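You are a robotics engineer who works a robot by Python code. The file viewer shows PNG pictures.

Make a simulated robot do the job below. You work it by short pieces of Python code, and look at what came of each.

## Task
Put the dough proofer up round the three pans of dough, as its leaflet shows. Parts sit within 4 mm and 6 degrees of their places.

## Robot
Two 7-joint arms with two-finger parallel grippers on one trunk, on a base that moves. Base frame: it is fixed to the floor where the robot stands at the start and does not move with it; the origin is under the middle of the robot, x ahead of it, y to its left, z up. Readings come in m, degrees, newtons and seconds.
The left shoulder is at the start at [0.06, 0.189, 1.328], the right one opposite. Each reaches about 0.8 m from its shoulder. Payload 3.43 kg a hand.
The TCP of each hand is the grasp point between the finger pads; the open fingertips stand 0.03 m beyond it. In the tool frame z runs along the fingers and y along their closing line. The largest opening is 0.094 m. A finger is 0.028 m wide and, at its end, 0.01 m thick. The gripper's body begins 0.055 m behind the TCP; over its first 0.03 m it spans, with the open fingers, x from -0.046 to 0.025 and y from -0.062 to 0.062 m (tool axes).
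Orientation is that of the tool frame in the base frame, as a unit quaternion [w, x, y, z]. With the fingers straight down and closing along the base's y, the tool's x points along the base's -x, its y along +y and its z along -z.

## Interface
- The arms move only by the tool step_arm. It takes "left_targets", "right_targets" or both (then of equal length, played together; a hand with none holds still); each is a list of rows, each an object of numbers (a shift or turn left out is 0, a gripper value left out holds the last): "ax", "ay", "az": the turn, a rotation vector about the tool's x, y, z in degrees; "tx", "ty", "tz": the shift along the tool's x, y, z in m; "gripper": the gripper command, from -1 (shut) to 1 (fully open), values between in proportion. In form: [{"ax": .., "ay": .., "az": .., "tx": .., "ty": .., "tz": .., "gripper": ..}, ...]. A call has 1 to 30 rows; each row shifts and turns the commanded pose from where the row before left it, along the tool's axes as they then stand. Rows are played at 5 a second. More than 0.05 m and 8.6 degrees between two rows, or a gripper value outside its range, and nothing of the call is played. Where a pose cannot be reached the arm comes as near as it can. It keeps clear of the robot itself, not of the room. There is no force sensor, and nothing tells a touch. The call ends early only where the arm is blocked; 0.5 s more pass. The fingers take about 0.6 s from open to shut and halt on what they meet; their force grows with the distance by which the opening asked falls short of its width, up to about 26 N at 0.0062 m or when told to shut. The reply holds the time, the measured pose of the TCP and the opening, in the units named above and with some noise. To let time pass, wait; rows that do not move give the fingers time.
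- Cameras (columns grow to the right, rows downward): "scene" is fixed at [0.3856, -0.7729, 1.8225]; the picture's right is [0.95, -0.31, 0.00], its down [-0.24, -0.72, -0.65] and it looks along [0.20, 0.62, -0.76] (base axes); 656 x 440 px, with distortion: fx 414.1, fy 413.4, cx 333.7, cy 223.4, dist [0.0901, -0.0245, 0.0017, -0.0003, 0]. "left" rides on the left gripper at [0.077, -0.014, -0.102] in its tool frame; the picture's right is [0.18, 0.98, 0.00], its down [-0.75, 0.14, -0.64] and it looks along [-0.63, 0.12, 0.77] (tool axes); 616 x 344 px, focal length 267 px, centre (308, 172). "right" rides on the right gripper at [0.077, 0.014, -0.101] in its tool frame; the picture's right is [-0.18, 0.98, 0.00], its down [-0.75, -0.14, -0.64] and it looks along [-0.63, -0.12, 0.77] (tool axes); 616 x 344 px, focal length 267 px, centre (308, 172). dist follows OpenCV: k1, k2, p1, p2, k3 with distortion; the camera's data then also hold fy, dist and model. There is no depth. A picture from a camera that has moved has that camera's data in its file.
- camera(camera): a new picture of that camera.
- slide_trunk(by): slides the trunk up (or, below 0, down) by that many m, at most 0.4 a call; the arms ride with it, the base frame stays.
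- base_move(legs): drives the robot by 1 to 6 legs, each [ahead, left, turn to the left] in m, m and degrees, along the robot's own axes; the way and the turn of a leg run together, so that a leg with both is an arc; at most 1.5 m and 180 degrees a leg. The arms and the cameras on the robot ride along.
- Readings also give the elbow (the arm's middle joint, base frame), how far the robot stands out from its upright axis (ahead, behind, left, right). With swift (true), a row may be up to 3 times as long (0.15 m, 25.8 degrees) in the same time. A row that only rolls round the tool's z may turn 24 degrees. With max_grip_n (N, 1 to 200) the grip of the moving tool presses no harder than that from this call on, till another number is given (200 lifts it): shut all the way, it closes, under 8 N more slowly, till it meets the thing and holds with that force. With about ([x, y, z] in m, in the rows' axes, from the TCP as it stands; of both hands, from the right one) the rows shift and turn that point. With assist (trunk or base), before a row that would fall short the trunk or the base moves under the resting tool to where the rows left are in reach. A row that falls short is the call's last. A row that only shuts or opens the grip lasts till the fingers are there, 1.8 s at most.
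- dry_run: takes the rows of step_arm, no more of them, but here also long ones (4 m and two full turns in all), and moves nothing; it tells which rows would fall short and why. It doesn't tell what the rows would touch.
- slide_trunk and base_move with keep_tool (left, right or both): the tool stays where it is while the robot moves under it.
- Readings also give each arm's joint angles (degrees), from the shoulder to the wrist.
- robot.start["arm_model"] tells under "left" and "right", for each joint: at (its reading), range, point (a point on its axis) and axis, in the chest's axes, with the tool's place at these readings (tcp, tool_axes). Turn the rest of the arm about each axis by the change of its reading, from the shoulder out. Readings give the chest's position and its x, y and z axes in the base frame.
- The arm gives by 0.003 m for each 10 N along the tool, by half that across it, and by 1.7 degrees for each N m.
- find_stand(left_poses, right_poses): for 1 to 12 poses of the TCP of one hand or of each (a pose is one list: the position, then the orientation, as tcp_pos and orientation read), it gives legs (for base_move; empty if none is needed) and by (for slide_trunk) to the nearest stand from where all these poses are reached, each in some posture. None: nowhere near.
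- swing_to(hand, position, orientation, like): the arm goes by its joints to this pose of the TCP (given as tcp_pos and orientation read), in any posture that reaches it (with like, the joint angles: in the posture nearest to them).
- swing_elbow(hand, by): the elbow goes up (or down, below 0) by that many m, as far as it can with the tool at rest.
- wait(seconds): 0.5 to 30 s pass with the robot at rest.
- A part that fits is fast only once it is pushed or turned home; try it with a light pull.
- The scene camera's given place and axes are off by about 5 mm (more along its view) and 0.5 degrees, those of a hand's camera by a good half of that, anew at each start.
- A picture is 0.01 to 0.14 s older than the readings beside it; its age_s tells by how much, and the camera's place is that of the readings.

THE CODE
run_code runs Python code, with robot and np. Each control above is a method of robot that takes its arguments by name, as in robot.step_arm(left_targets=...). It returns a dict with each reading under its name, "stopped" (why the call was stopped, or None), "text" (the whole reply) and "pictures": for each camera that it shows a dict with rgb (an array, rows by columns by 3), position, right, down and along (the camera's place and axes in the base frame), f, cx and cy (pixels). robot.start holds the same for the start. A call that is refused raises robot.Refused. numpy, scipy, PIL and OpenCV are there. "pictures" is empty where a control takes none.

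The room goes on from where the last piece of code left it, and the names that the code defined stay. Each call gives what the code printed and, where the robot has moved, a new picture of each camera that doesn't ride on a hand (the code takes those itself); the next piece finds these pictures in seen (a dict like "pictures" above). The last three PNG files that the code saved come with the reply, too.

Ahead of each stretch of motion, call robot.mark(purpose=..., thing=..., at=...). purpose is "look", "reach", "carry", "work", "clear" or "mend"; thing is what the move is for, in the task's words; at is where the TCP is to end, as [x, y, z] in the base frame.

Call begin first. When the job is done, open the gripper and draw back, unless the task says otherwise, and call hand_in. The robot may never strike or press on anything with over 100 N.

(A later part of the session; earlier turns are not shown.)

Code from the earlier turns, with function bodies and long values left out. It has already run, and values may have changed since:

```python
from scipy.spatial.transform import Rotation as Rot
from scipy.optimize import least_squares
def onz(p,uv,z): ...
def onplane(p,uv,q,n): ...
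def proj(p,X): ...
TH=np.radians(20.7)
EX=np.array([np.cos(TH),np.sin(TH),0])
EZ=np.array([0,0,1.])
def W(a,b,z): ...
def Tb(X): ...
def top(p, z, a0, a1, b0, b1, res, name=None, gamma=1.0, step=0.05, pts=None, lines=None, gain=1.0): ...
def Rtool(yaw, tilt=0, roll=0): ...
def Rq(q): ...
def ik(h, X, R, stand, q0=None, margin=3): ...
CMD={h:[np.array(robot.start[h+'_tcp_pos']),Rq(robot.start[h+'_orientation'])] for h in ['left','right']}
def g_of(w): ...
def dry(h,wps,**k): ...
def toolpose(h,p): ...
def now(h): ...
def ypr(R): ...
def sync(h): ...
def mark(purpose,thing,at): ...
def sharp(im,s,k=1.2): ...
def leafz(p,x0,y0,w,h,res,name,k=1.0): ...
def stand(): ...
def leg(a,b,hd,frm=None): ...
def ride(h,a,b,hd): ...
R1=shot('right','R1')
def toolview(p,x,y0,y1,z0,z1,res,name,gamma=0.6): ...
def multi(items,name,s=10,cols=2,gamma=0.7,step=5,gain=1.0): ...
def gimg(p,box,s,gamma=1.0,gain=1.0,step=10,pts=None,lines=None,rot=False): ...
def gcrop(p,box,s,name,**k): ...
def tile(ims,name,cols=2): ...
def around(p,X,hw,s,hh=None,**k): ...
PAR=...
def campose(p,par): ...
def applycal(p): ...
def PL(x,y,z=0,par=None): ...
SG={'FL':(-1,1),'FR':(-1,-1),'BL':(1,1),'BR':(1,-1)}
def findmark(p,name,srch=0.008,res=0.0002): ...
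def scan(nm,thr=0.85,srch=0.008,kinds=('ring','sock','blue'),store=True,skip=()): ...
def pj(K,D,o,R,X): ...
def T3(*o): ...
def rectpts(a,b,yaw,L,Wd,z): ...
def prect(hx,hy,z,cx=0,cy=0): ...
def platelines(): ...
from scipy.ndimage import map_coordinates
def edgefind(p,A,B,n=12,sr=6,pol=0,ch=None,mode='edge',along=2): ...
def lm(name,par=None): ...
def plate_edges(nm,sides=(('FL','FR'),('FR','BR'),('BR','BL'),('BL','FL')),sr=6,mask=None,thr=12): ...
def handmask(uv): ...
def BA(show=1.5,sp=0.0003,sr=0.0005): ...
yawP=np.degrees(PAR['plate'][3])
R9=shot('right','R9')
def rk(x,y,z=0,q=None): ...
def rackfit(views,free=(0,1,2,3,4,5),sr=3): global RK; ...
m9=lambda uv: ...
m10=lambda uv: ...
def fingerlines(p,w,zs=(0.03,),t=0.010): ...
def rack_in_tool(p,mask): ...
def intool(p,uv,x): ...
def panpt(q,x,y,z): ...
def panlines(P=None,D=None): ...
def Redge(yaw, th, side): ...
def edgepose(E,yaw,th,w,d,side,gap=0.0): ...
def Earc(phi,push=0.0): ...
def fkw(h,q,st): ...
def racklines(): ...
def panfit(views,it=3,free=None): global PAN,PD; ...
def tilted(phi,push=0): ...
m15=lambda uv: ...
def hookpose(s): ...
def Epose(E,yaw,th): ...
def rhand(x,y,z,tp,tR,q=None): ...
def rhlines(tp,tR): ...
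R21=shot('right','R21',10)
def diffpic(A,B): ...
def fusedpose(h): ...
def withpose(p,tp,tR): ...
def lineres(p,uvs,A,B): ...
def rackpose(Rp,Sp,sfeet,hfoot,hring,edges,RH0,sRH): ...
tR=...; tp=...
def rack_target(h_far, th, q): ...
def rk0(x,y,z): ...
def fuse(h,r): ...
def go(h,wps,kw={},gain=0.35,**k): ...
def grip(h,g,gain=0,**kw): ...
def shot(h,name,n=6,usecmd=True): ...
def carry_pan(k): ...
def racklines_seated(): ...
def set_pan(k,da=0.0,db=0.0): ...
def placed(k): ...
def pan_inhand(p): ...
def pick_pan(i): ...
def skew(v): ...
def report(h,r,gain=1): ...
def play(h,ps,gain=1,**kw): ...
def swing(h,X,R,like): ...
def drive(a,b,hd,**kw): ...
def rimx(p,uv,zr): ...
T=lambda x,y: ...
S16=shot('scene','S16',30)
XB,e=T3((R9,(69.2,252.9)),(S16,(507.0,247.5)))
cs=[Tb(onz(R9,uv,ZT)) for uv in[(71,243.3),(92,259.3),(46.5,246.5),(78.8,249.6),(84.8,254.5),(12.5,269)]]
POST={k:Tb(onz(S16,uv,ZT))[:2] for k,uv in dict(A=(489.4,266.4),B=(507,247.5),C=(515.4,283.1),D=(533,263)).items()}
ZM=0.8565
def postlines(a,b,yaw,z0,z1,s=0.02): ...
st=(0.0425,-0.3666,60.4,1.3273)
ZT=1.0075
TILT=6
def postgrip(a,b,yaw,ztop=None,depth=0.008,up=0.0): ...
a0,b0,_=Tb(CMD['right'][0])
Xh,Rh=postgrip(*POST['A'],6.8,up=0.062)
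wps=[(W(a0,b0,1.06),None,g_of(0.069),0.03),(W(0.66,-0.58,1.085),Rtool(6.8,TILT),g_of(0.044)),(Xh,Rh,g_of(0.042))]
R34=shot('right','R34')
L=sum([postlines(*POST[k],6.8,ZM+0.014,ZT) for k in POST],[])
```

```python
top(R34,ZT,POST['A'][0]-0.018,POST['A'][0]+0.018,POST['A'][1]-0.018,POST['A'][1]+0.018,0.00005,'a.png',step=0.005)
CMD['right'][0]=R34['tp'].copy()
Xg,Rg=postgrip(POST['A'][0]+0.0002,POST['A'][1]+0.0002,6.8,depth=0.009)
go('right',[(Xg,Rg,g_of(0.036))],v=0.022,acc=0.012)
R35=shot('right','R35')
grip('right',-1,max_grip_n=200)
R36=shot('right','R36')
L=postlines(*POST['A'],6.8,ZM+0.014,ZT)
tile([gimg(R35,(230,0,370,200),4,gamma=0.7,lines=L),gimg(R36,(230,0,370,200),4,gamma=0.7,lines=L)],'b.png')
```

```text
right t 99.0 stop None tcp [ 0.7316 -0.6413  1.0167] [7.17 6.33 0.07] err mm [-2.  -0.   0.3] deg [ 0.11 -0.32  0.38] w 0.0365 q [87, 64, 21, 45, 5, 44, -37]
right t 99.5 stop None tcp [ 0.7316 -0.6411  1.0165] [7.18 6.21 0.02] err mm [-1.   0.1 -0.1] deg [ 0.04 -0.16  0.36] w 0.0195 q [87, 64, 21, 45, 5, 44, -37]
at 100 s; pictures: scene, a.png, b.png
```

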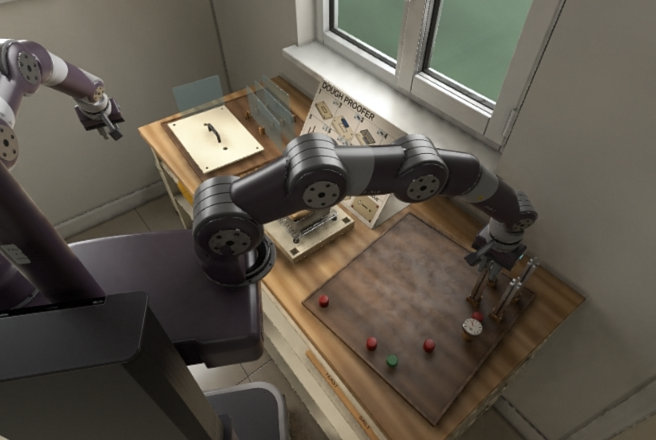

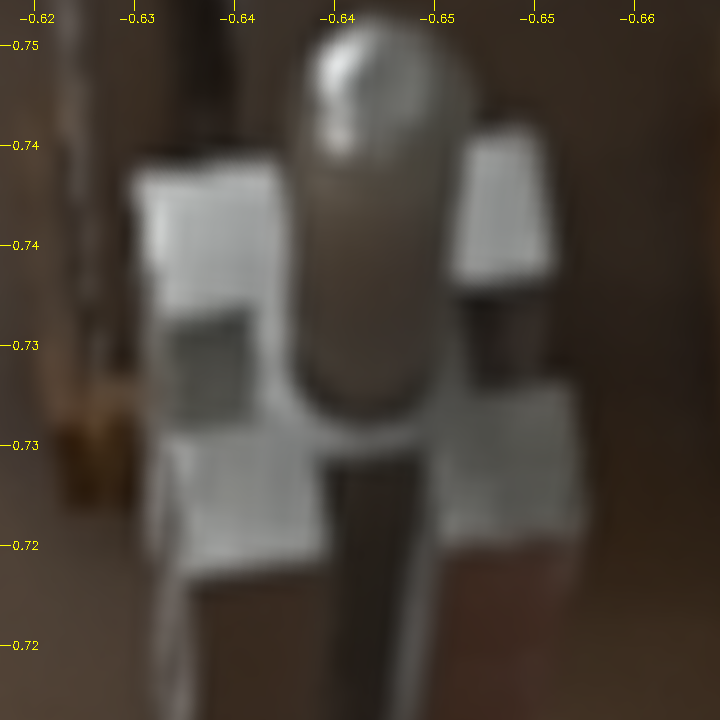

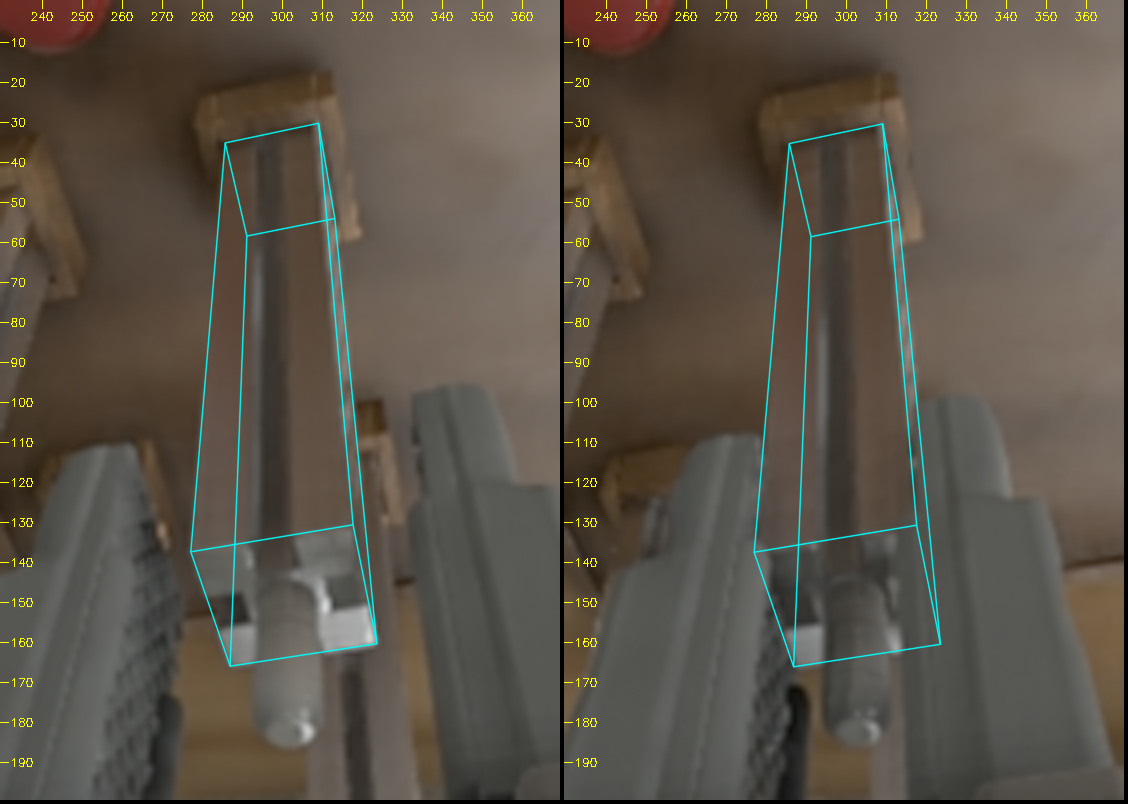

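```python
PLEN=ZT-ZM
def set_inhand(p,k):
    global PH
    t=p['tR'].T@(W(*POST[k],ZT)-p['tp']);ax=p['tR'].T@(-EZ);t[1]=0;ax[1]=0;PH=dict(top=t,ax=ax/np.linalg.norm(ax));print(PH)
def post_frame(tp,tR,ph=None):
    ph=ph or PH;z=-(tR@ph['ax']);y=tR[:,1];x=np.cross(y,z);return tp+tR@(ph['top']+ph['ax']*PLEN),np.array([x,y,z]).T   # foot centre, axes (x away from the camera, z up)
def post_target(c,h,yaw=0,d=(0,0)):
    Rp=Rot.from_euler('z',np.degrees(TH)+yawP+yaw,degrees=True).as_matrix();f0,R0_=post_frame(np.zeros(3),np.eye(3));tR=Rp@R0_.T
    return lm('sock_'+c)+W(d[0],d[1],h)-tR@f0,tR
def held_lines(p,ph=None):
    f,R=post_frame(p['tp'],p['tR'],ph);Q=lambda x,y,z:f+R@np.array([x,y,z]);s=0.01
    return [[Q(-s,s,PLEN),Q(-s,s,0),Q(-s,-s,0),Q(-s,-s,PLEN)],[Q(-s,s,0),Q(s,s,0),Q(s,s,0.03)]]
def socklines(c,s=0.0105): return [prect(s,s,0,SG[c][0]*PAR['dims'][2],SG[c][1]*PAR['dims'][3])]
def carry_post(c,via=(),h=0.010,yaw=0):
    p,R=CMD['right'];X,Rt=post_target(c,h,yaw);zc=X[2]-h+0.11
    mark('carry','post',post_target(c,-0.018,yaw)[0])
    wps=[(p+EZ*0.04,None,None,0.015)]+[(W(a,b,z or zc),None) for a,b,z in via]+[(np.r_[X[:2],zc],Rt),(X,Rt,None,0.025)]
    dry('right',wps);go('right',wps,v=0.045,blend=[0.015]+[0.05]*len(via)+[0.04],acc=0.013)
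set_inhand(R36,'A')
carry_post('FL',via=[(0.68,-0.57,1.13),(0.52,-0.25,None)])
R37=shot('right','R37',12)
tile([gimg(R37,(255,0,345,90),8,gamma=1.0,step=5),gimg(R37,(255,0,345,90),8,gamma=1.0,step=5,lines=held_lines(R37)+socklines('FL'))],'a.png')
gcrop(R37,(0,0,616,260),2.5,'b.png',gamma=0.9,step=20,lines=platelines()[:1]+[placed(1),placed(0),placed(-1)])
```

```text
{'top': array([-0.0011,  0.    ,  0.0092]), 'ax': array([0.1068, 0.    , 0.9943])}
28 rows; every row is in reach
right t 105.9 stop None tcp [0.4415 0.0538 1.0541] [ 0.34  6.38 -0.04] err mm [-1.4 -0.7  1.6] deg [-0.04 -0.25  0.16] w 0.0195 q [-7, 48, 32, 57, -9, 42, 74]
at 106 s; pictures: scene, a.png, b.png
```

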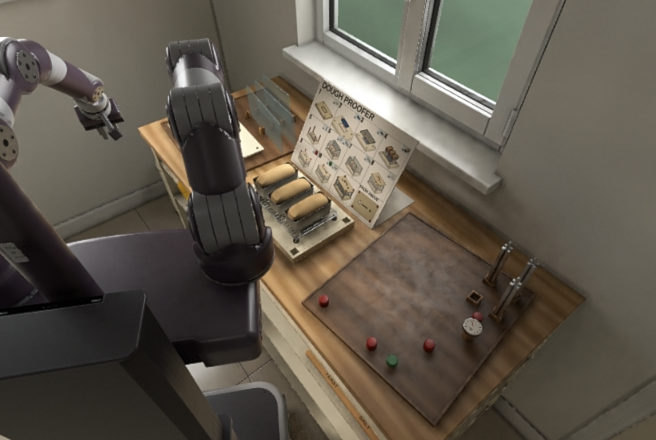

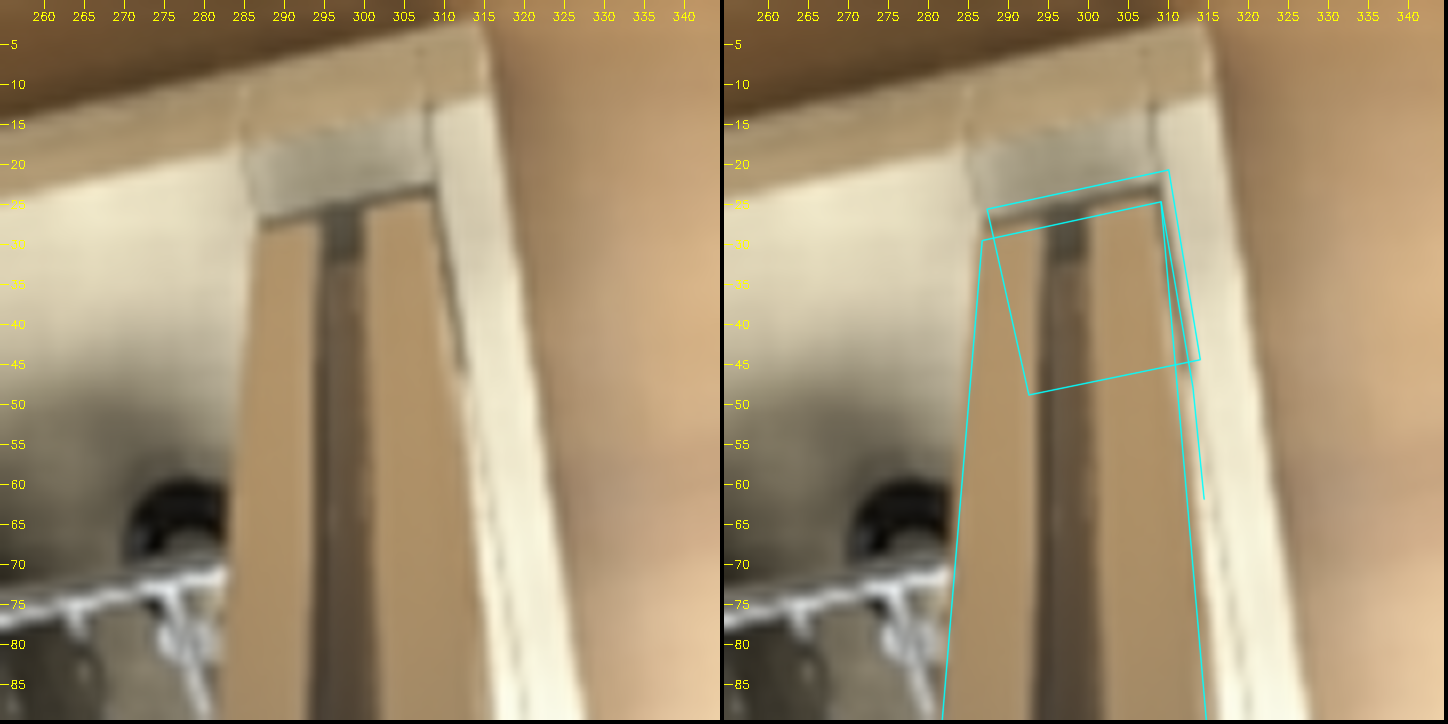

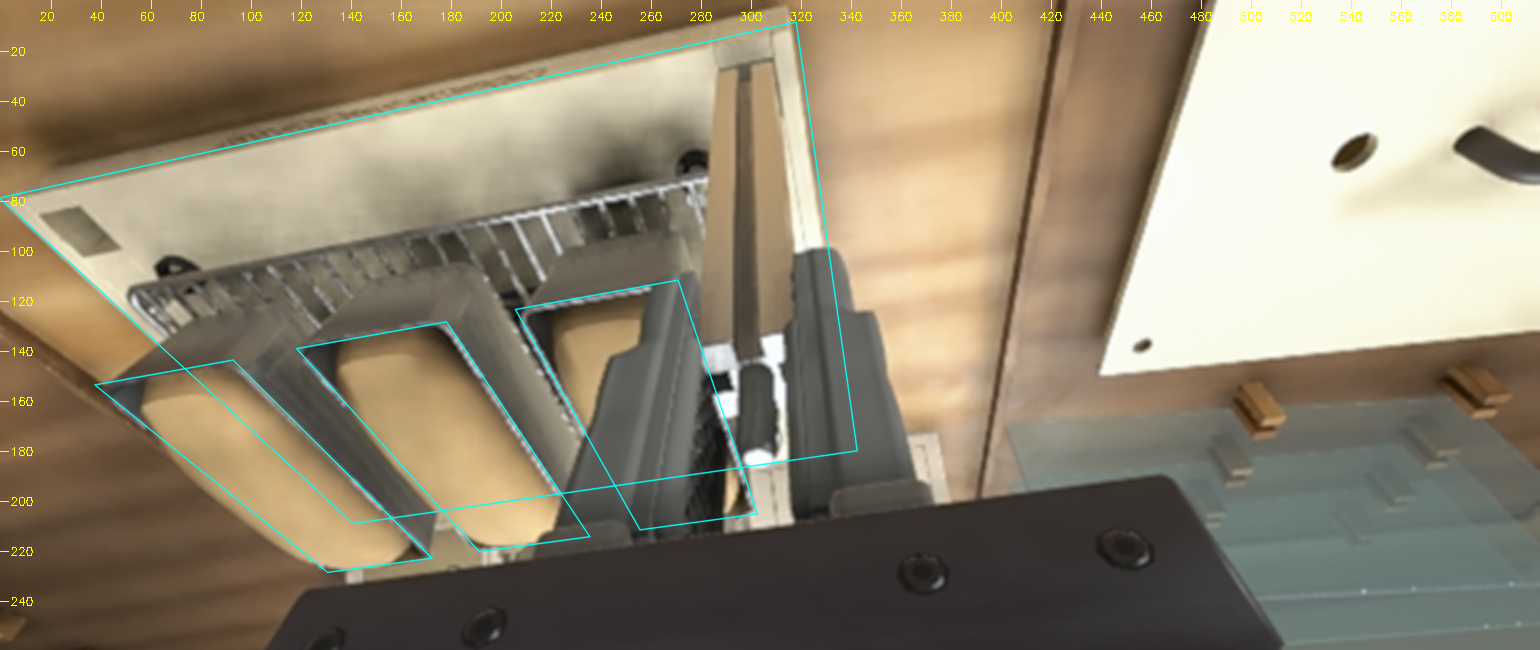

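```python
def robust_line(o,tol=0.4):
    if len(o)<3: return []
    t=np.array([x[3] for x in o]);s=np.array([x[2] for x in o]);best=None
    for i in range(len(o)):
        for j in range(i+1,len(o)):
            sl=(s[j]-s[i])/(t[j]-t[i])
            if abs(sl)>5: continue
            k=np.abs(s-(s[i]+sl*(t-t[i])))<tol
            if best is None or k.sum()>best.sum(): best=k
    return [x for x,k in zip(o,best) if k] if best is not None and best.sum()>=3 else []
def campnp(p,segs,pts=(),sp=0.0012,sr=0.003,verbose=True,sr_px=4):
    """segs: (A,B,mask,pol) in world; pts: (X,uv,sigma). Returns the picture with a refitted tool pose"""
    tp0,tR0=p['tp'],p['tR'];q=p
    for it in range(2):
        ob=[]
        for A,B,mask,pol in segs:
            o=robust_line([x for x in edgefind(q,A,B,n=16,sr=sr_px if it==0 else 2.5,pol=pol,along=1.5) if x[1]>3 and (mask is None or mask(x[0]))])
            if o: ob.append((A,B,[x[0] for x in o]))
        def f(x):
            qq=withpose(p,tp0+x[:3],Rot.from_rotvec(x[3:]).as_matrix()@tR0)
            return np.concatenate([x[:3]/sp,x[3:]/sr]+[lineres(qq,uv,A,B)/(0.2*np.sqrt(len(uv)/2)) for A,B,uv in ob]+[(proj(qq,X)[0]-uv)/sg for X,uv,sg in pts])
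        s=least_squares(f,np.zeros(6),x_scale=0.001,loss='soft_l1');q=withpose(p,tp0+s.x[:3],Rot.from_rotvec(s.x[3:]).as_matrix()@tR0)
    if verbose: print('pnp dev',(Tb(s.x[:3])*1000).round(1),np.degrees(Tb(s.x[3:])).round(2),'res',[(len(uv),lineres(q,uv,A,B).mean().round(2)) for A,B,uv in ob],[(proj(q,X)[0]-uv).round(1) for X,uv,sg in pts])
    return q
def foot_fit(p,sr=3):
    # shift of the foot in the post's own axes, from its face's edges
    global PH
    for it in range(2):
        f,R=post_frame(p['tp'],p['tR']);Q=lambda x,y,z:f+R@np.array([x,y,z]);s=0.01;dx=[];dy={}
        on=lambda uv,ax,val:R.T@(onplane(p,uv,f+R[:,ax]*val,R[:,ax])-f)
        for y0,y1 in[(-0.008,-0.0045),(0.0045,0.008)]:
            dx+=[on(x[0],2,0)[0]+s for x in edgefind(p,Q(-s,y0,0),Q(-s,y1,0),n=3,sr=sr if it==0 else 1.5,pol=FPOL,along=1)]
        for nm,y in[('R',-s),('gR',-0.0026),('gL',0.0026),('L',s)]:
            v=[on(x[0],0,-s)[1]-y for x in edgefind(p,Q(-s,y,0.012),Q(-s,y,0.05),n=6,sr=2,along=2) if x[1]>3]
            if v: dy[nm]=np.median(v)
        ddx=np.median(dx);ddy=np.mean([dy[k] for k in('gR','gL') if k in dy]) if ('gR' in dy and 'gL' in dy) else 0
        foot=p['tR'].T@(f+R[:,0]*ddx+R[:,1]*ddy-p['tp']);ax=foot-PH['top'];PH=dict(top=PH['top'],ax=ax/np.linalg.norm(ax))
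        print('foot dx',(np.array(dx)*1000).round(1),'dy',{k:round(v*1000,2) for k,v in dy.items()})
def post_frame(tp,tR,ph=None):
    ph=ph or PH;z=-(tR@ph['ax']);x=np.cross(tR[:,1],z);x/=np.linalg.norm(x);return tp+tR@(ph['top']+ph['ax']*PLEN),np.array([x,np.cross(z,x),z]).T
def cor(c): return lm('cor_'+c)
def nearsock(c,s=0.0105):
    x,y=SG[c][0]*PAR['dims'][2],SG[c][1]*PAR['dims'][3];return PL(x-s,y-0.008),PL(x-s,y+0.008)
FPOL=0
uv,sc,off=findmark(R37,'sock_FR',0.004);print(uv,sc,off)
q37=campnp(R37,[(PL(-0.1134,0.0),PL(-0.1134,0.16),None,0),(PL(-0.1134,-0.16),PL(-0.1134,-0.06),None,0),(PL(-0.11,0.1632),PL(-0.04,0.1632),None,0),(PL(-0.11,-0.1632),PL(-0.05,-0.1632),None,0)],[(lm('sock_FR'),uv,0.3)])
print([ (x[0].round(1),round(x[1],1),round(x[2],2)) for x in edgefind(q37,*nearsock('FL'),n=5,sr=1.8,along=1)])
f,R=post_frame(q37['tp'],q37['tR'])
for y in(-0.006,0,0.006):
    pr=proj(q37,[f+R@np.array([-0.01+t,y,0]) for t in np.arange(-0.005,0.0071,0.0005)]);print(y,map_coordinates(R37['rgb'].mean(2),[pr[:,1],pr[:,0]],order=3).round().astype(int).tolist())
tile([gimg(q37,(275,5,325,55),14,step=5),gimg(q37,(275,5,325,55),14,step=5,lines=held_lines(q37)+socklines('FL')+[[cor('FR'),cor('FL'),cor('BL')]])],'a.png')
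```

```text
[32.1479 92.2079] 0.9503297209739685 [ 0.0003 -0.0008]
pnp dev [-1.1  1.3  0.1] [0.02 0.02 0.04] res [(15, np.float64(-0.02)), (16, np.float64(0.1)), (16, np.float64(0.01)), (16, np.float64(-0.02))] [array([0.2, 0.7])]
[(array([288.9,  26.4]), 22.4, 0.4), (array([293.1,  25.3]), 19.0, 0.5), (array([297.5,  24.6]), 27.0, 0.3), (array([301.7,  23.4]), 19.0, 0.6), (array([306.1,  22.6]), 28.0, 0.5)]
-0.006 [154, 153, 152, 152, 151, 144, 129, 113, 116, 132, 142, 144, 144, 144, 144, 145, 145, 146, 146, 146, 146, 146, 146, 145, 143]
0 [143, 141, 141, 143, 144, 135, 112, 91, 80, 78, 78, 77, 75, 73, 71, 68, 68, 72, 81, 92, 100, 104, 106, 108, 108]
0.006 [157, 153, 150, 149, 148, 138, 119, 104, 113, 133, 143, 145, 144, 143, 143, 142, 142, 142, 142, 142, 142, 142, 143, 143, 144]
at 106 s; pictures: a.png
```

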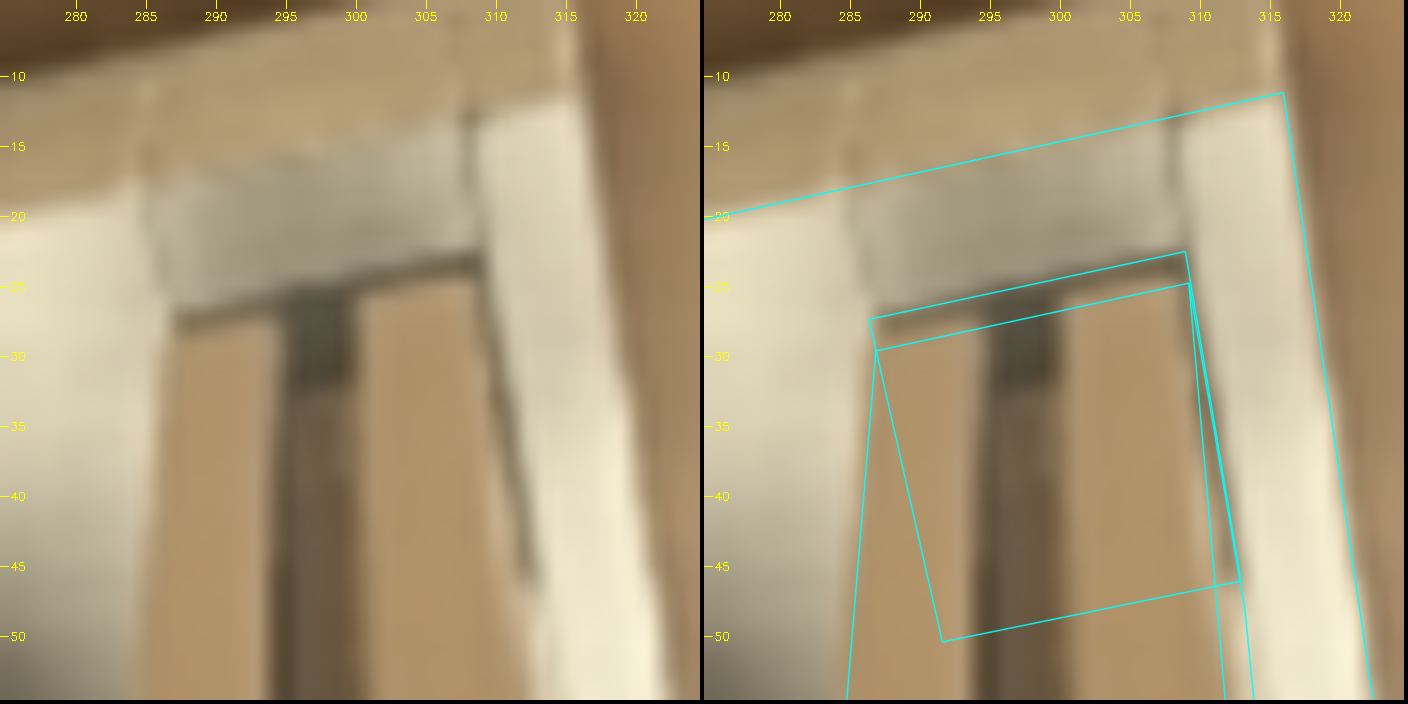

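```python
def foot_shift(p,ddx,ddy):
    global PH
    f,R=post_frame(p['tp'],p['tR']);foot=p['tR'].T@(f+R[:,0]*ddx+R[:,1]*ddy-p['tp']);ax=foot-PH['top'];PH=dict(top=PH['top'],ax=ax/np.linalg.norm(ax))
def foot_lat(p):
    f,R=post_frame(p['tp'],p['tR']);Q=lambda x,y,z:f+R@np.array([x,y,z]);s=0.01;dy={}
    on=lambda uv,ax,val:R.T@(onplane(p,uv,f+R[:,ax]*val,R[:,ax])-f)
    for nm,y in[('R',-s),('gR',-0.0026),('gL',0.0026),('L',s)]:
        v=[on(x[0],0,-s)[1]-y for x in edgefind(p,Q(-s,y,0.003),Q(-s,y,0.04),n=8,sr=2,along=1.5) if x[1]>3]
        if v: dy[nm]=round(float(np.median(v))*1000,2)
    return dy
def foot_prof(p):
    f,R=post_frame(p['tp'],p['tR']);ts=np.arange(-0.004,0.0071,0.0005);print('t   ',(ts*1000).round(1).tolist())
    for y in(-0.006,0,0.006):
        pr=proj(p,[f+R@np.array([-0.01+t,y,0]) for t in ts]);print(y,map_coordinates(p['rgb'].mean(2),[pr[:,1],pr[:,0]],order=3).round().astype(int).tolist())
def foot_off(p,c):
    f,R=post_frame(p['tp'],p['tR']);M=Rot.from_euler('z',-(np.degrees(TH)+yawP),degrees=True).as_matrix()
    print('foot - socket mm',(Tb(f-lm('sock_'+c))*1000).round(2),'post turn',np.degrees(Rot.from_matrix(M@R).as_rotvec()).round(2))
dy=foot_lat(q37);print(dy)
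foot_shift(q37,-0.00085,(dy['gR']+dy['gL'])/2000);foot_off(q37,'FL')
def nudge(p,c,h,d=(0,0),rot=True,yaw=0,**k):
    """relative move from the pose measured in picture p to the foot at h over socket c"""
    X,Rt=post_target(c,h,yaw,d)
    if not rot: Rt=p['tR'];X=lm('sock_'+c)+W(d[0],d[1],h)-post_frame(np.zeros(3),Rt)[0]
    return CMD['right'][0]+(X-p['tp']),Rt@p['tR'].T@CMD['right'][1]
X,Rt=nudge(q37,'FL',0.002)
go('right',[(X,Rt)],v=0.005,acc=0.004,gain=0)
SEG={'FL':[(PL(-0.1134,0.0),PL(-0.1134,0.16),None,0),(PL(-0.1134,-0.14),PL(-0.1134,-0.06),None,0),(PL(-0.11,0.1632),PL(-0.04,0.1632),None,0),(PL(-0.11,-0.1632),PL(-0.05,-0.1632),None,0)]}
R38=shot('right','R38',12);q38=campnp(withpose(R38,*post_target('FL',0.002)),SEG['FL']);foot_off(q38,'FL');foot_prof(q38);print(foot_lat(q38))
def footview(q,c,name):
    f,_=post_frame(q['tp'],q['tR']);tile([around(q,f,25,14,step=5),around(q,f,25,14,step=5,lines=held_lines(q)+socklines(c))],name)
footview(q38,'FL','a.png')
```

```text
{'R': -0.58, 'gR': -0.71, 'gL': -0.63, 'L': 0.99}
foot - socket mm [-2.99  0.03 11.52] post turn [-0.23  0.21  0.15]
right t 106.8 stop None tcp [0.4441 0.054  1.044 ] [0.3  6.41 0.02] err mm [-0.   0.8 -0.3] deg [-0.25 -0.06  0.23] w 0.0195 q [-7, 49, 32, 56, -9, 42, 74]
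pnp dev [-0.3 -0.5  0.4] [-0.13  0.02  0.16] res [(14, np.float64(0.0)), (16, np.float64(0.0)), (16, np.float64(0.0)), (13, np.float64(-0.01))] []
foot - socket mm [-0.33 -0.86  2.43] post turn [-0.13  0.02  0.16]
t    [-4.0, -3.5, -3.0, -2.5, -2.0, -1.5, -1.0, -0.5, 0.0, 0.5, 1.0, 1.5, 2.0, 2.5, 3.0, 3.5, 4.0, 4.5, 5.0, 5.5, 6.0, 6.5, 7.0]
-0.006 [145, 141, 139, 138, 135, 123, 97, 81, 92, 112, 128, 137, 141, 143, 144, 143, 143, 144, 144, 145, 146, 147, 148]
0 [127, 127, 128, 128, 124, 111, 90, 73, 65, 65, 65, 64, 63, 62, 61, 60, 59, 64, 74, 84, 87, 88, 89]
0.006 [137, 132, 129, 129, 127, 117, 97, 87, 98, 115, 129, 138, 142, 143, 143, 142, 142, 141, 141, 141, 142, 142, 143]
{'R': 0.22, 'gR': 0.21, 'gL': 0.04, 'L': 0.61}
at 107 s; pictures: scene, a.png
```

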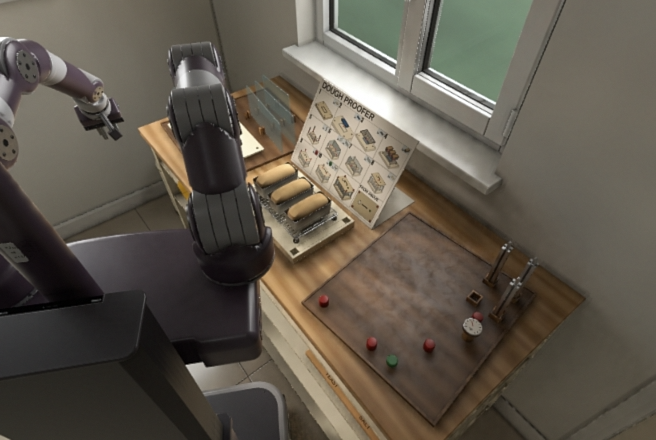

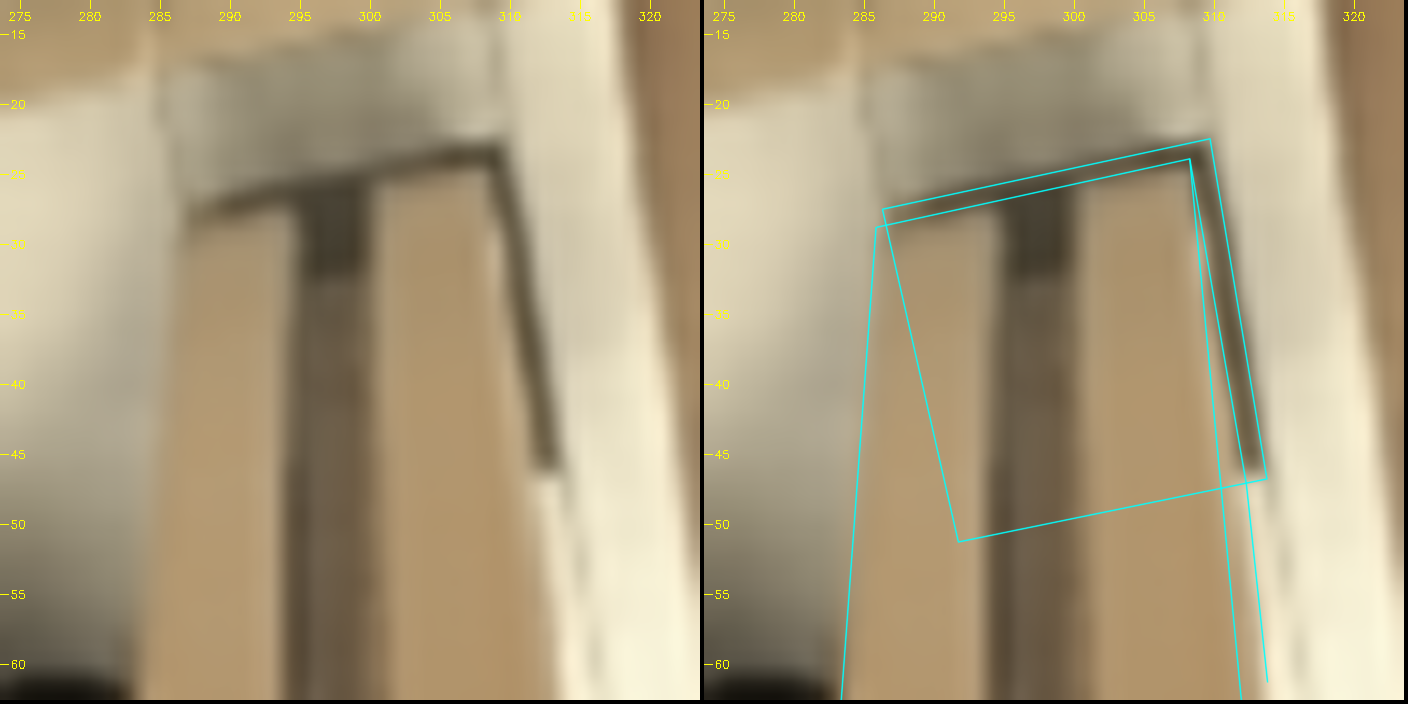

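```python
foot_shift(q38,0.0001,0.0001)
X1,_=nudge(q38,'FL',0.0012,rot=False);X2,_=nudge(q38,'FL',-0.004,rot=False);Rn=CMD['right'][1]
play('right',[(X1,Rn,-1),(X1,Rn,-1),(X1*0.6+X2*0.4,Rn,-1),(X2,Rn,-1)],gain=0)
R39=shot('right','R39',12);q39=campnp(withpose(R39,q38['tp']-EZ*0.005,q38['tR']),SEG['FL'],sp=0.003);foot_off(q39,'FL')
footview(q39,'FL','a.png')
```

```text
right t 108.2 stop None tcp [0.4443 0.0544 1.0375] [0.26 6.33 0.11] err mm [-0.1  0.4 -0.3] deg [-0.16  0.02  0.2 ] w 0.0195 q [-7, 50, 31, 55, -9, 41, 74]
pnp dev [ 0.1  1.  -2.3] [ 0.06  0.02 -0.02] res [(16, np.float64(-0.02)), (16, np.float64(0.02)), (16, np.float64(0.0)), (12, np.float64(0.01))] []
foot - socket mm [-0.22  0.46 -4.83] post turn [-0.03  0.01  0.13]
at 108 s; pictures: scene, a.png
```

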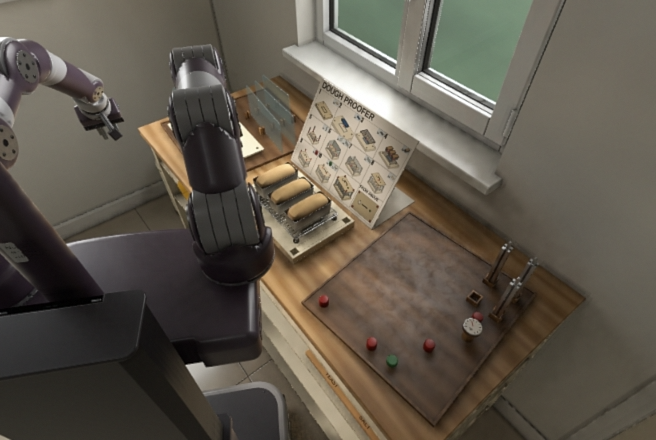

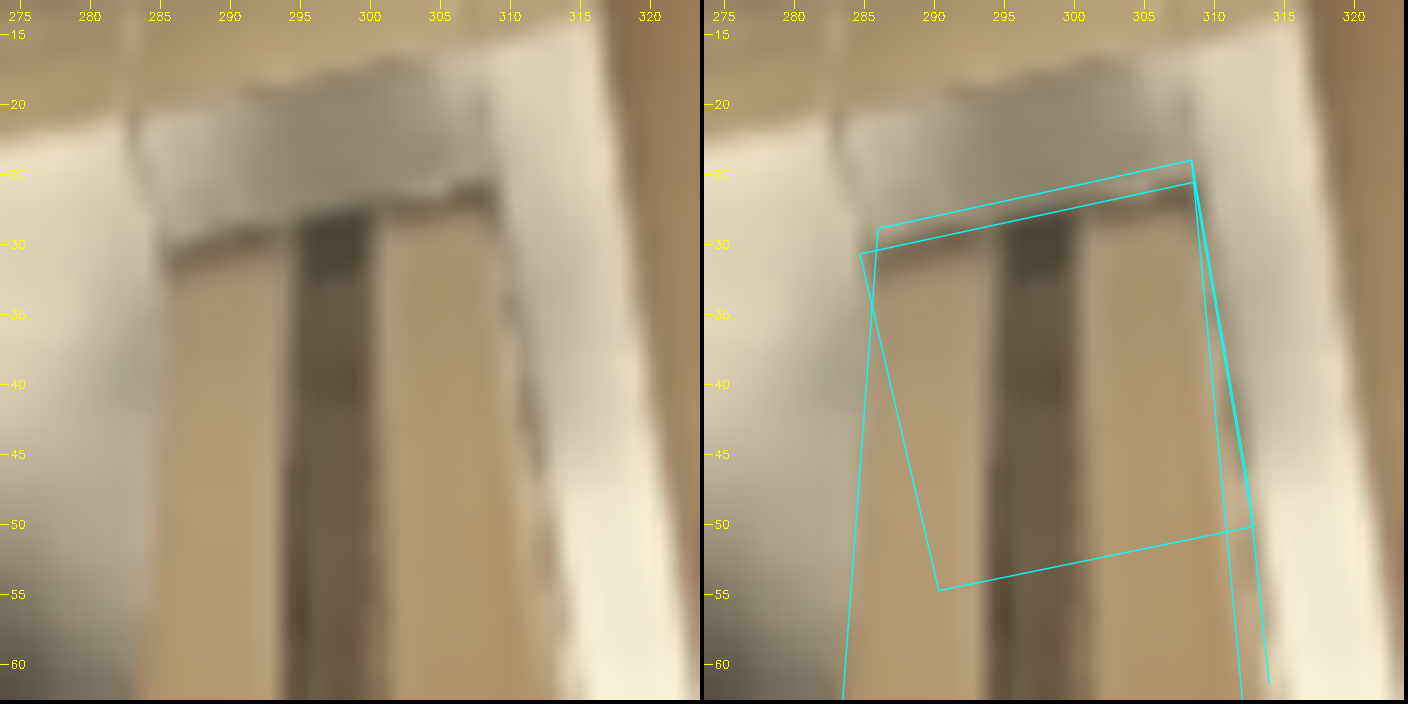

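```python
X,_=nudge(q39,'FL',-0.025,rot=False)
mark('work','post',X+EZ*0.005)
go('right',[(X,None)],v=0.005,acc=0.004,gain=0)
R40=shot('right','R40',12);q40=campnp(withpose(R40,*fusedpose('right')),SEG['FL'],sp=0.003,sr=0.006);foot_off(q40,'FL')
def topview(ps,name): tile([gimg(p,(270,120,330,195),7,step=5) for p in ps],name,cols=len(ps))
topview([R39,R40],'a.png')
```

```text
right t 109.4 stop None tcp [0.4448 0.0545 1.0216] [0.24 6.04 0.27] err mm [0.2 1.  4. ] deg [-0.    0.31  0.19] w 0.0195 q [-7, 53, 31, 54, -9, 40, 74]
pnp dev [-0.7  0.1 -0.1] [ 0.05  0.14 -0.02] res [(16, np.float64(-0.0)), (13, np.float64(0.0)), (15, np.float64(0.0)), (9, np.float64(0.01))] []
foot - socket mm [ -0.17   0.47 -21.03] post turn [0.1  0.51 0.07]
at 109 s; pictures: scene, a.png
```

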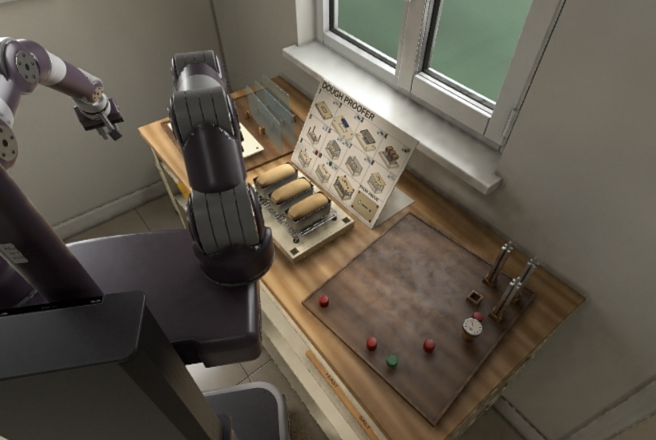

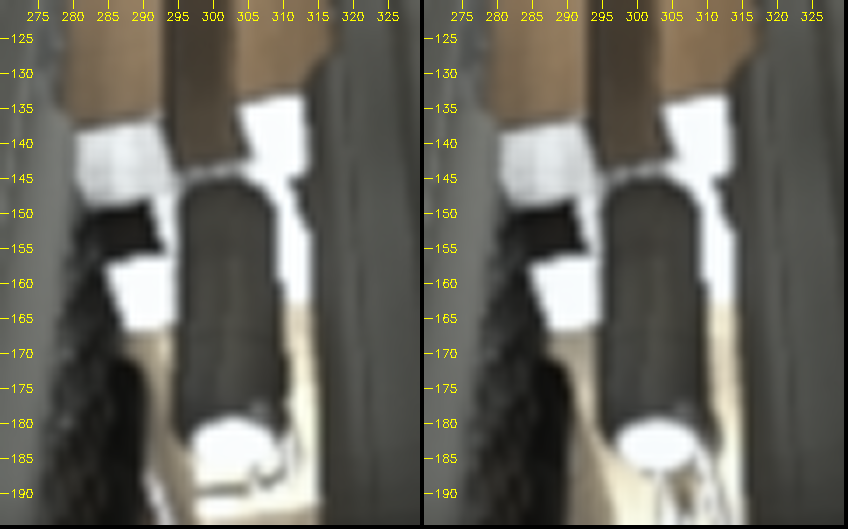

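```python
p0,R0_=CMD['right']
play('right',[(p0-EZ*0.0015,R0_,-1),(p0-EZ*0.003,R0_,-1),(p0-EZ*0.003,R0_,-1)],gain=0)
R41=shot('right','R41',8);q41=campnp(withpose(R41,*fusedpose('right')),SEG['FL'],sp=0.003,sr=0.006);foot_off(q41,'FL')
play('right',[(p0+EZ*z,R0_,-1) for z in(0.001,0.004,0.006,0.007)],gain=0)
R42=shot('right','R42',8);q42=campnp(withpose(R42,*fusedpose('right')),SEG['FL'],sp=0.003,sr=0.006);foot_off(q42,'FL')
topview([R40,R41,R42],'a.png')
```

```text
right t 110.1 stop None tcp [0.4447 0.0548 1.0216] [0.3  6.17 0.12] err mm [0.1 1.3 6.9] deg [-0.15  0.18  0.24] w 0.0195 q [-7, 53, 31, 53, -9, 40, 74]
pnp dev [-0.8  0.1 -0. ] [ 0.08  0.17 -0.06] res [(15, np.float64(-0.03)), (13, np.float64(0.03)), (15, np.float64(0.01)), (9, np.float64(0.01))] []
foot - socket mm [ -0.11   0.52 -20.97] post turn [-0.01  0.41  0.09]
right t 111.2 stop None tcp [0.4438 0.053  1.0247] [0.32 6.1  0.42] err mm [-0.8 -0.5  0. ] deg [0.14 0.25 0.29] w 0.0195 q [-7, 52, 32, 55, -9, 40, 74]
pnp dev [0.1 0.7 0. ] [ 0.09  0.07 -0.08] res [(14, np.float64(-0.02)), (14, np.float64(0.03)), (16, np.float64(0.0)), (9, np.float64(0.01))] []
foot - socket mm [ -0.06   0.03 -17.8 ] post turn [0.29 0.38 0.11]
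at 111 s; pictures: scene, a.png
```

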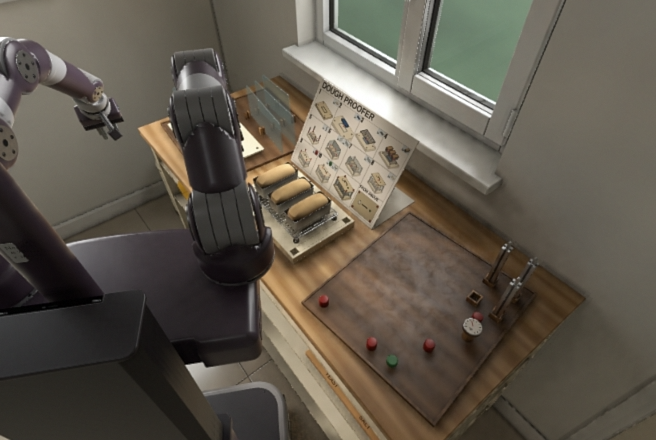

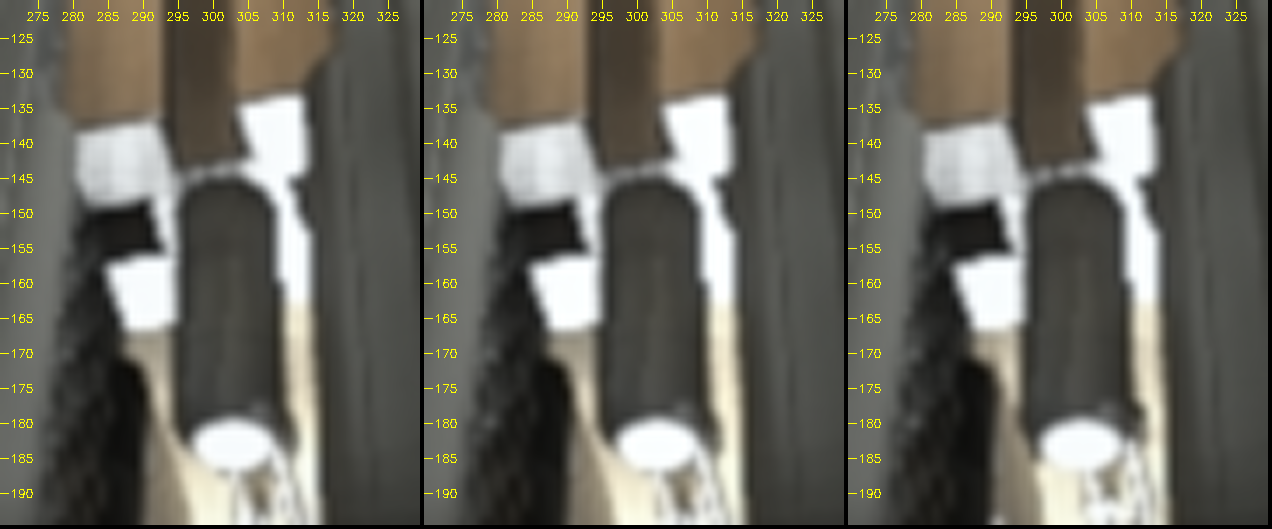

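```python
pb=p0+EZ*0.004   # commanded pose at which the foot just touches the bottom
mark('work','post',pb)
play('right',[(pb+EZ*z,R0_,-1) for z in(0.006,0.010,0.012,0.010,0.005,0.0,-0.004,-0.008,-0.011,-0.012,-0.012,-0.012)],gain=0)
R43=shot('right','R43',8);q43=campnp(withpose(R43,*fusedpose('right')),SEG['FL'],sp=0.003,sr=0.006);foot_off(q43,'FL')
topview([R42,R43],'a.png')
for p_,nm in((withpose(R21,tp,tR),'R21'),):
    print([Tb(onplane(p_,uv,PL(-0.1134,0),EX)).round(4)[2] for uv in[(484,5),(553,2),(527,61),(484,183),(576,2),(500,190)]])
```

```text
right t 113.8 stop None tcp [0.445  0.0553 1.0196] [0.29 6.53 0.06] err mm [0.3 1.8 9.9] deg [-0.21 -0.18  0.22] w 0.0196 q [-7, 54, 31, 53, -9, 41, 74]
pnp dev [-0.7  0.2  1. ] [ 0.02  0.12 -0.03] res [(14, np.float64(-0.03)), (13, np.float64(0.04)), (15, np.float64(0.01)), (7, np.float64(0.02))] []
foot - socket mm [  1.35   0.69 -21.93] post turn [-0.13  0.    0.09]
[np.float64(0.8826), np.float64(0.8606), np.float64(0.8628), np.float64(0.8644), np.float64(0.8528), np.float64(0.8545)]
at 114 s; pictures: scene, a.png
```

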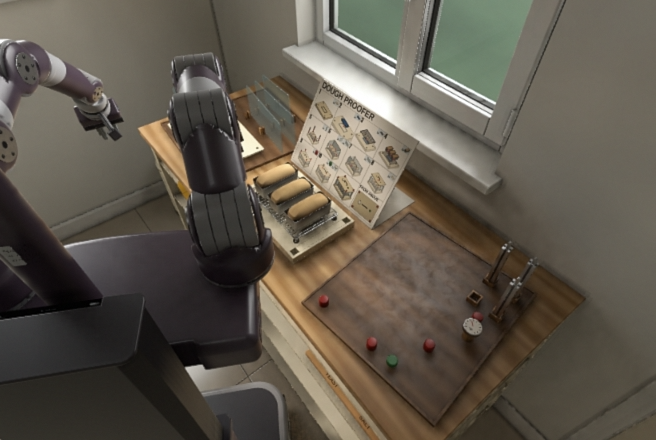

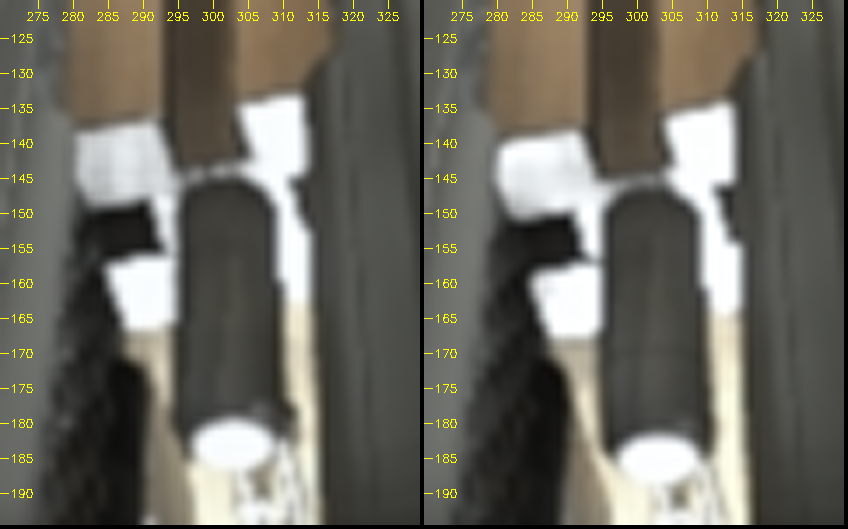

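```python
play('right',[(pb+EZ*z,R0_,-1) for z in(-0.007,-0.002,0.0,0.0008,0.0008)],gain=0)
R44=shot('right','R44',8);q44=campnp(withpose(R44,*fusedpose('right')),SEG['FL'],sp=0.003,sr=0.006);foot_off(q44,'FL')
topview([R42,R43,R44],'a.png')
```

```text
right t 114.9 stop None tcp [0.4453 0.0547 1.0222] [0.28 6.26 0.14] err mm [ 0.7  1.2 -0.2] deg [-0.13  0.09  0.22] w 0.0195 q [-7, 52, 31, 54, -9, 40, 74]
pnp dev [-0.4  0.5 -0.3] [ 0.12  0.13 -0.01] res [(15, np.float64(-0.02)), (13, np.float64(0.03)), (16, np.float64(0.01)), (8, np.float64(0.01))] []
foot - socket mm [  1.18   0.94 -20.58] post turn [0.04 0.28 0.1 ]
at 115 s; pictures: scene, a.png
```

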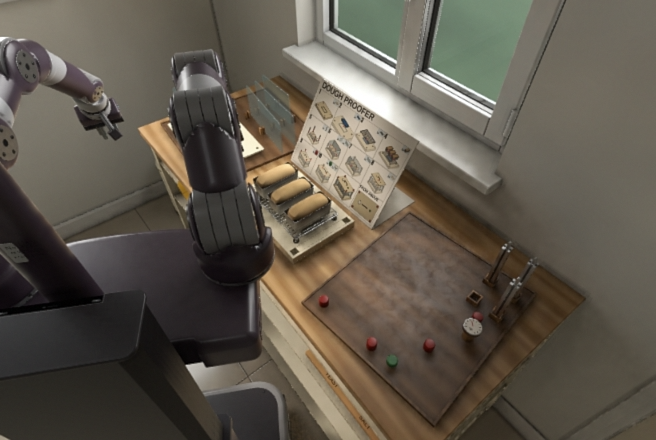

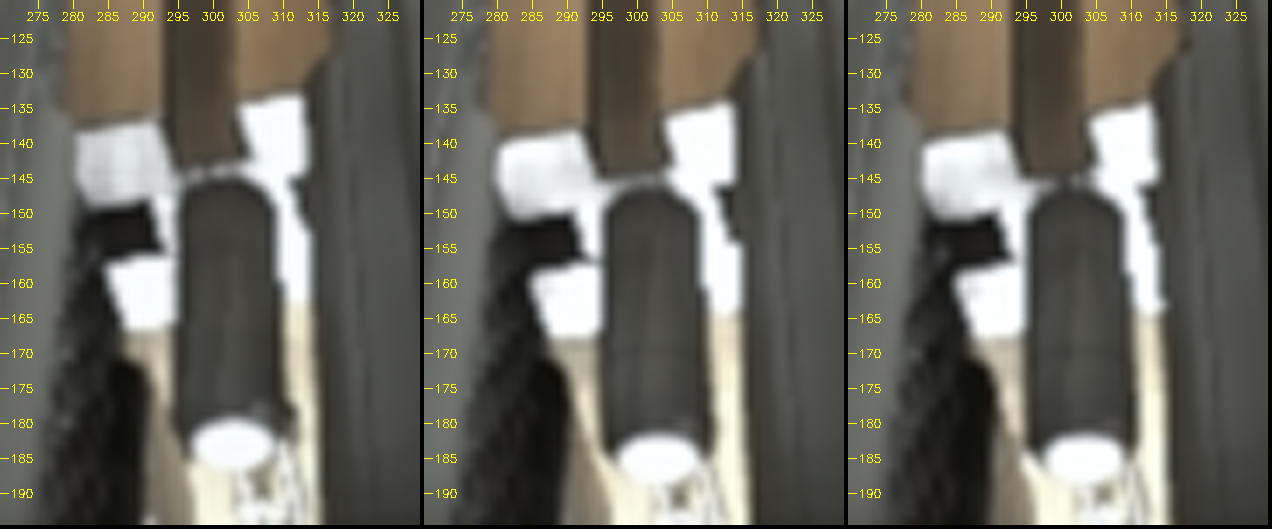

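```python
play('right',[(pb+EZ*z,R0_,-1) for z in(0.002,0.003)],gain=0)
R45=shot('right','R45',8);q45=campnp(withpose(R45,*fusedpose('right')),SEG['FL'],sp=0.003,sr=0.006);foot_off(q45,'FL')
tile([gimg(p,(270,10,330,70),7,step=5) for p in (R41,R43,R44,R45)]+[gimg(p,(270,125,330,185),7,step=5) for p in (R41,R43,R44,R45)],'a.png',cols=4)
```

```text
right t 115.4 stop None tcp [0.4439 0.0537 1.024 ] [0.4  6.42 0.31] err mm [-0.7  0.1 -0.7] deg [ 0.03 -0.06  0.36] w 0.0195 q [-7, 52, 32, 54, -9, 40, 74]
pnp dev [0.2 1.1 0.8] [ 0.15  0.1  -0.13] res [(14, np.float64(-0.04)), (13, np.float64(0.04)), (16, np.float64(0.02)), (9, np.float64(0.01))] []
foot - socket mm [  0.92   0.98 -17.75] post turn [0.24 0.1  0.13]
at 115 s; pictures: scene, a.png
```

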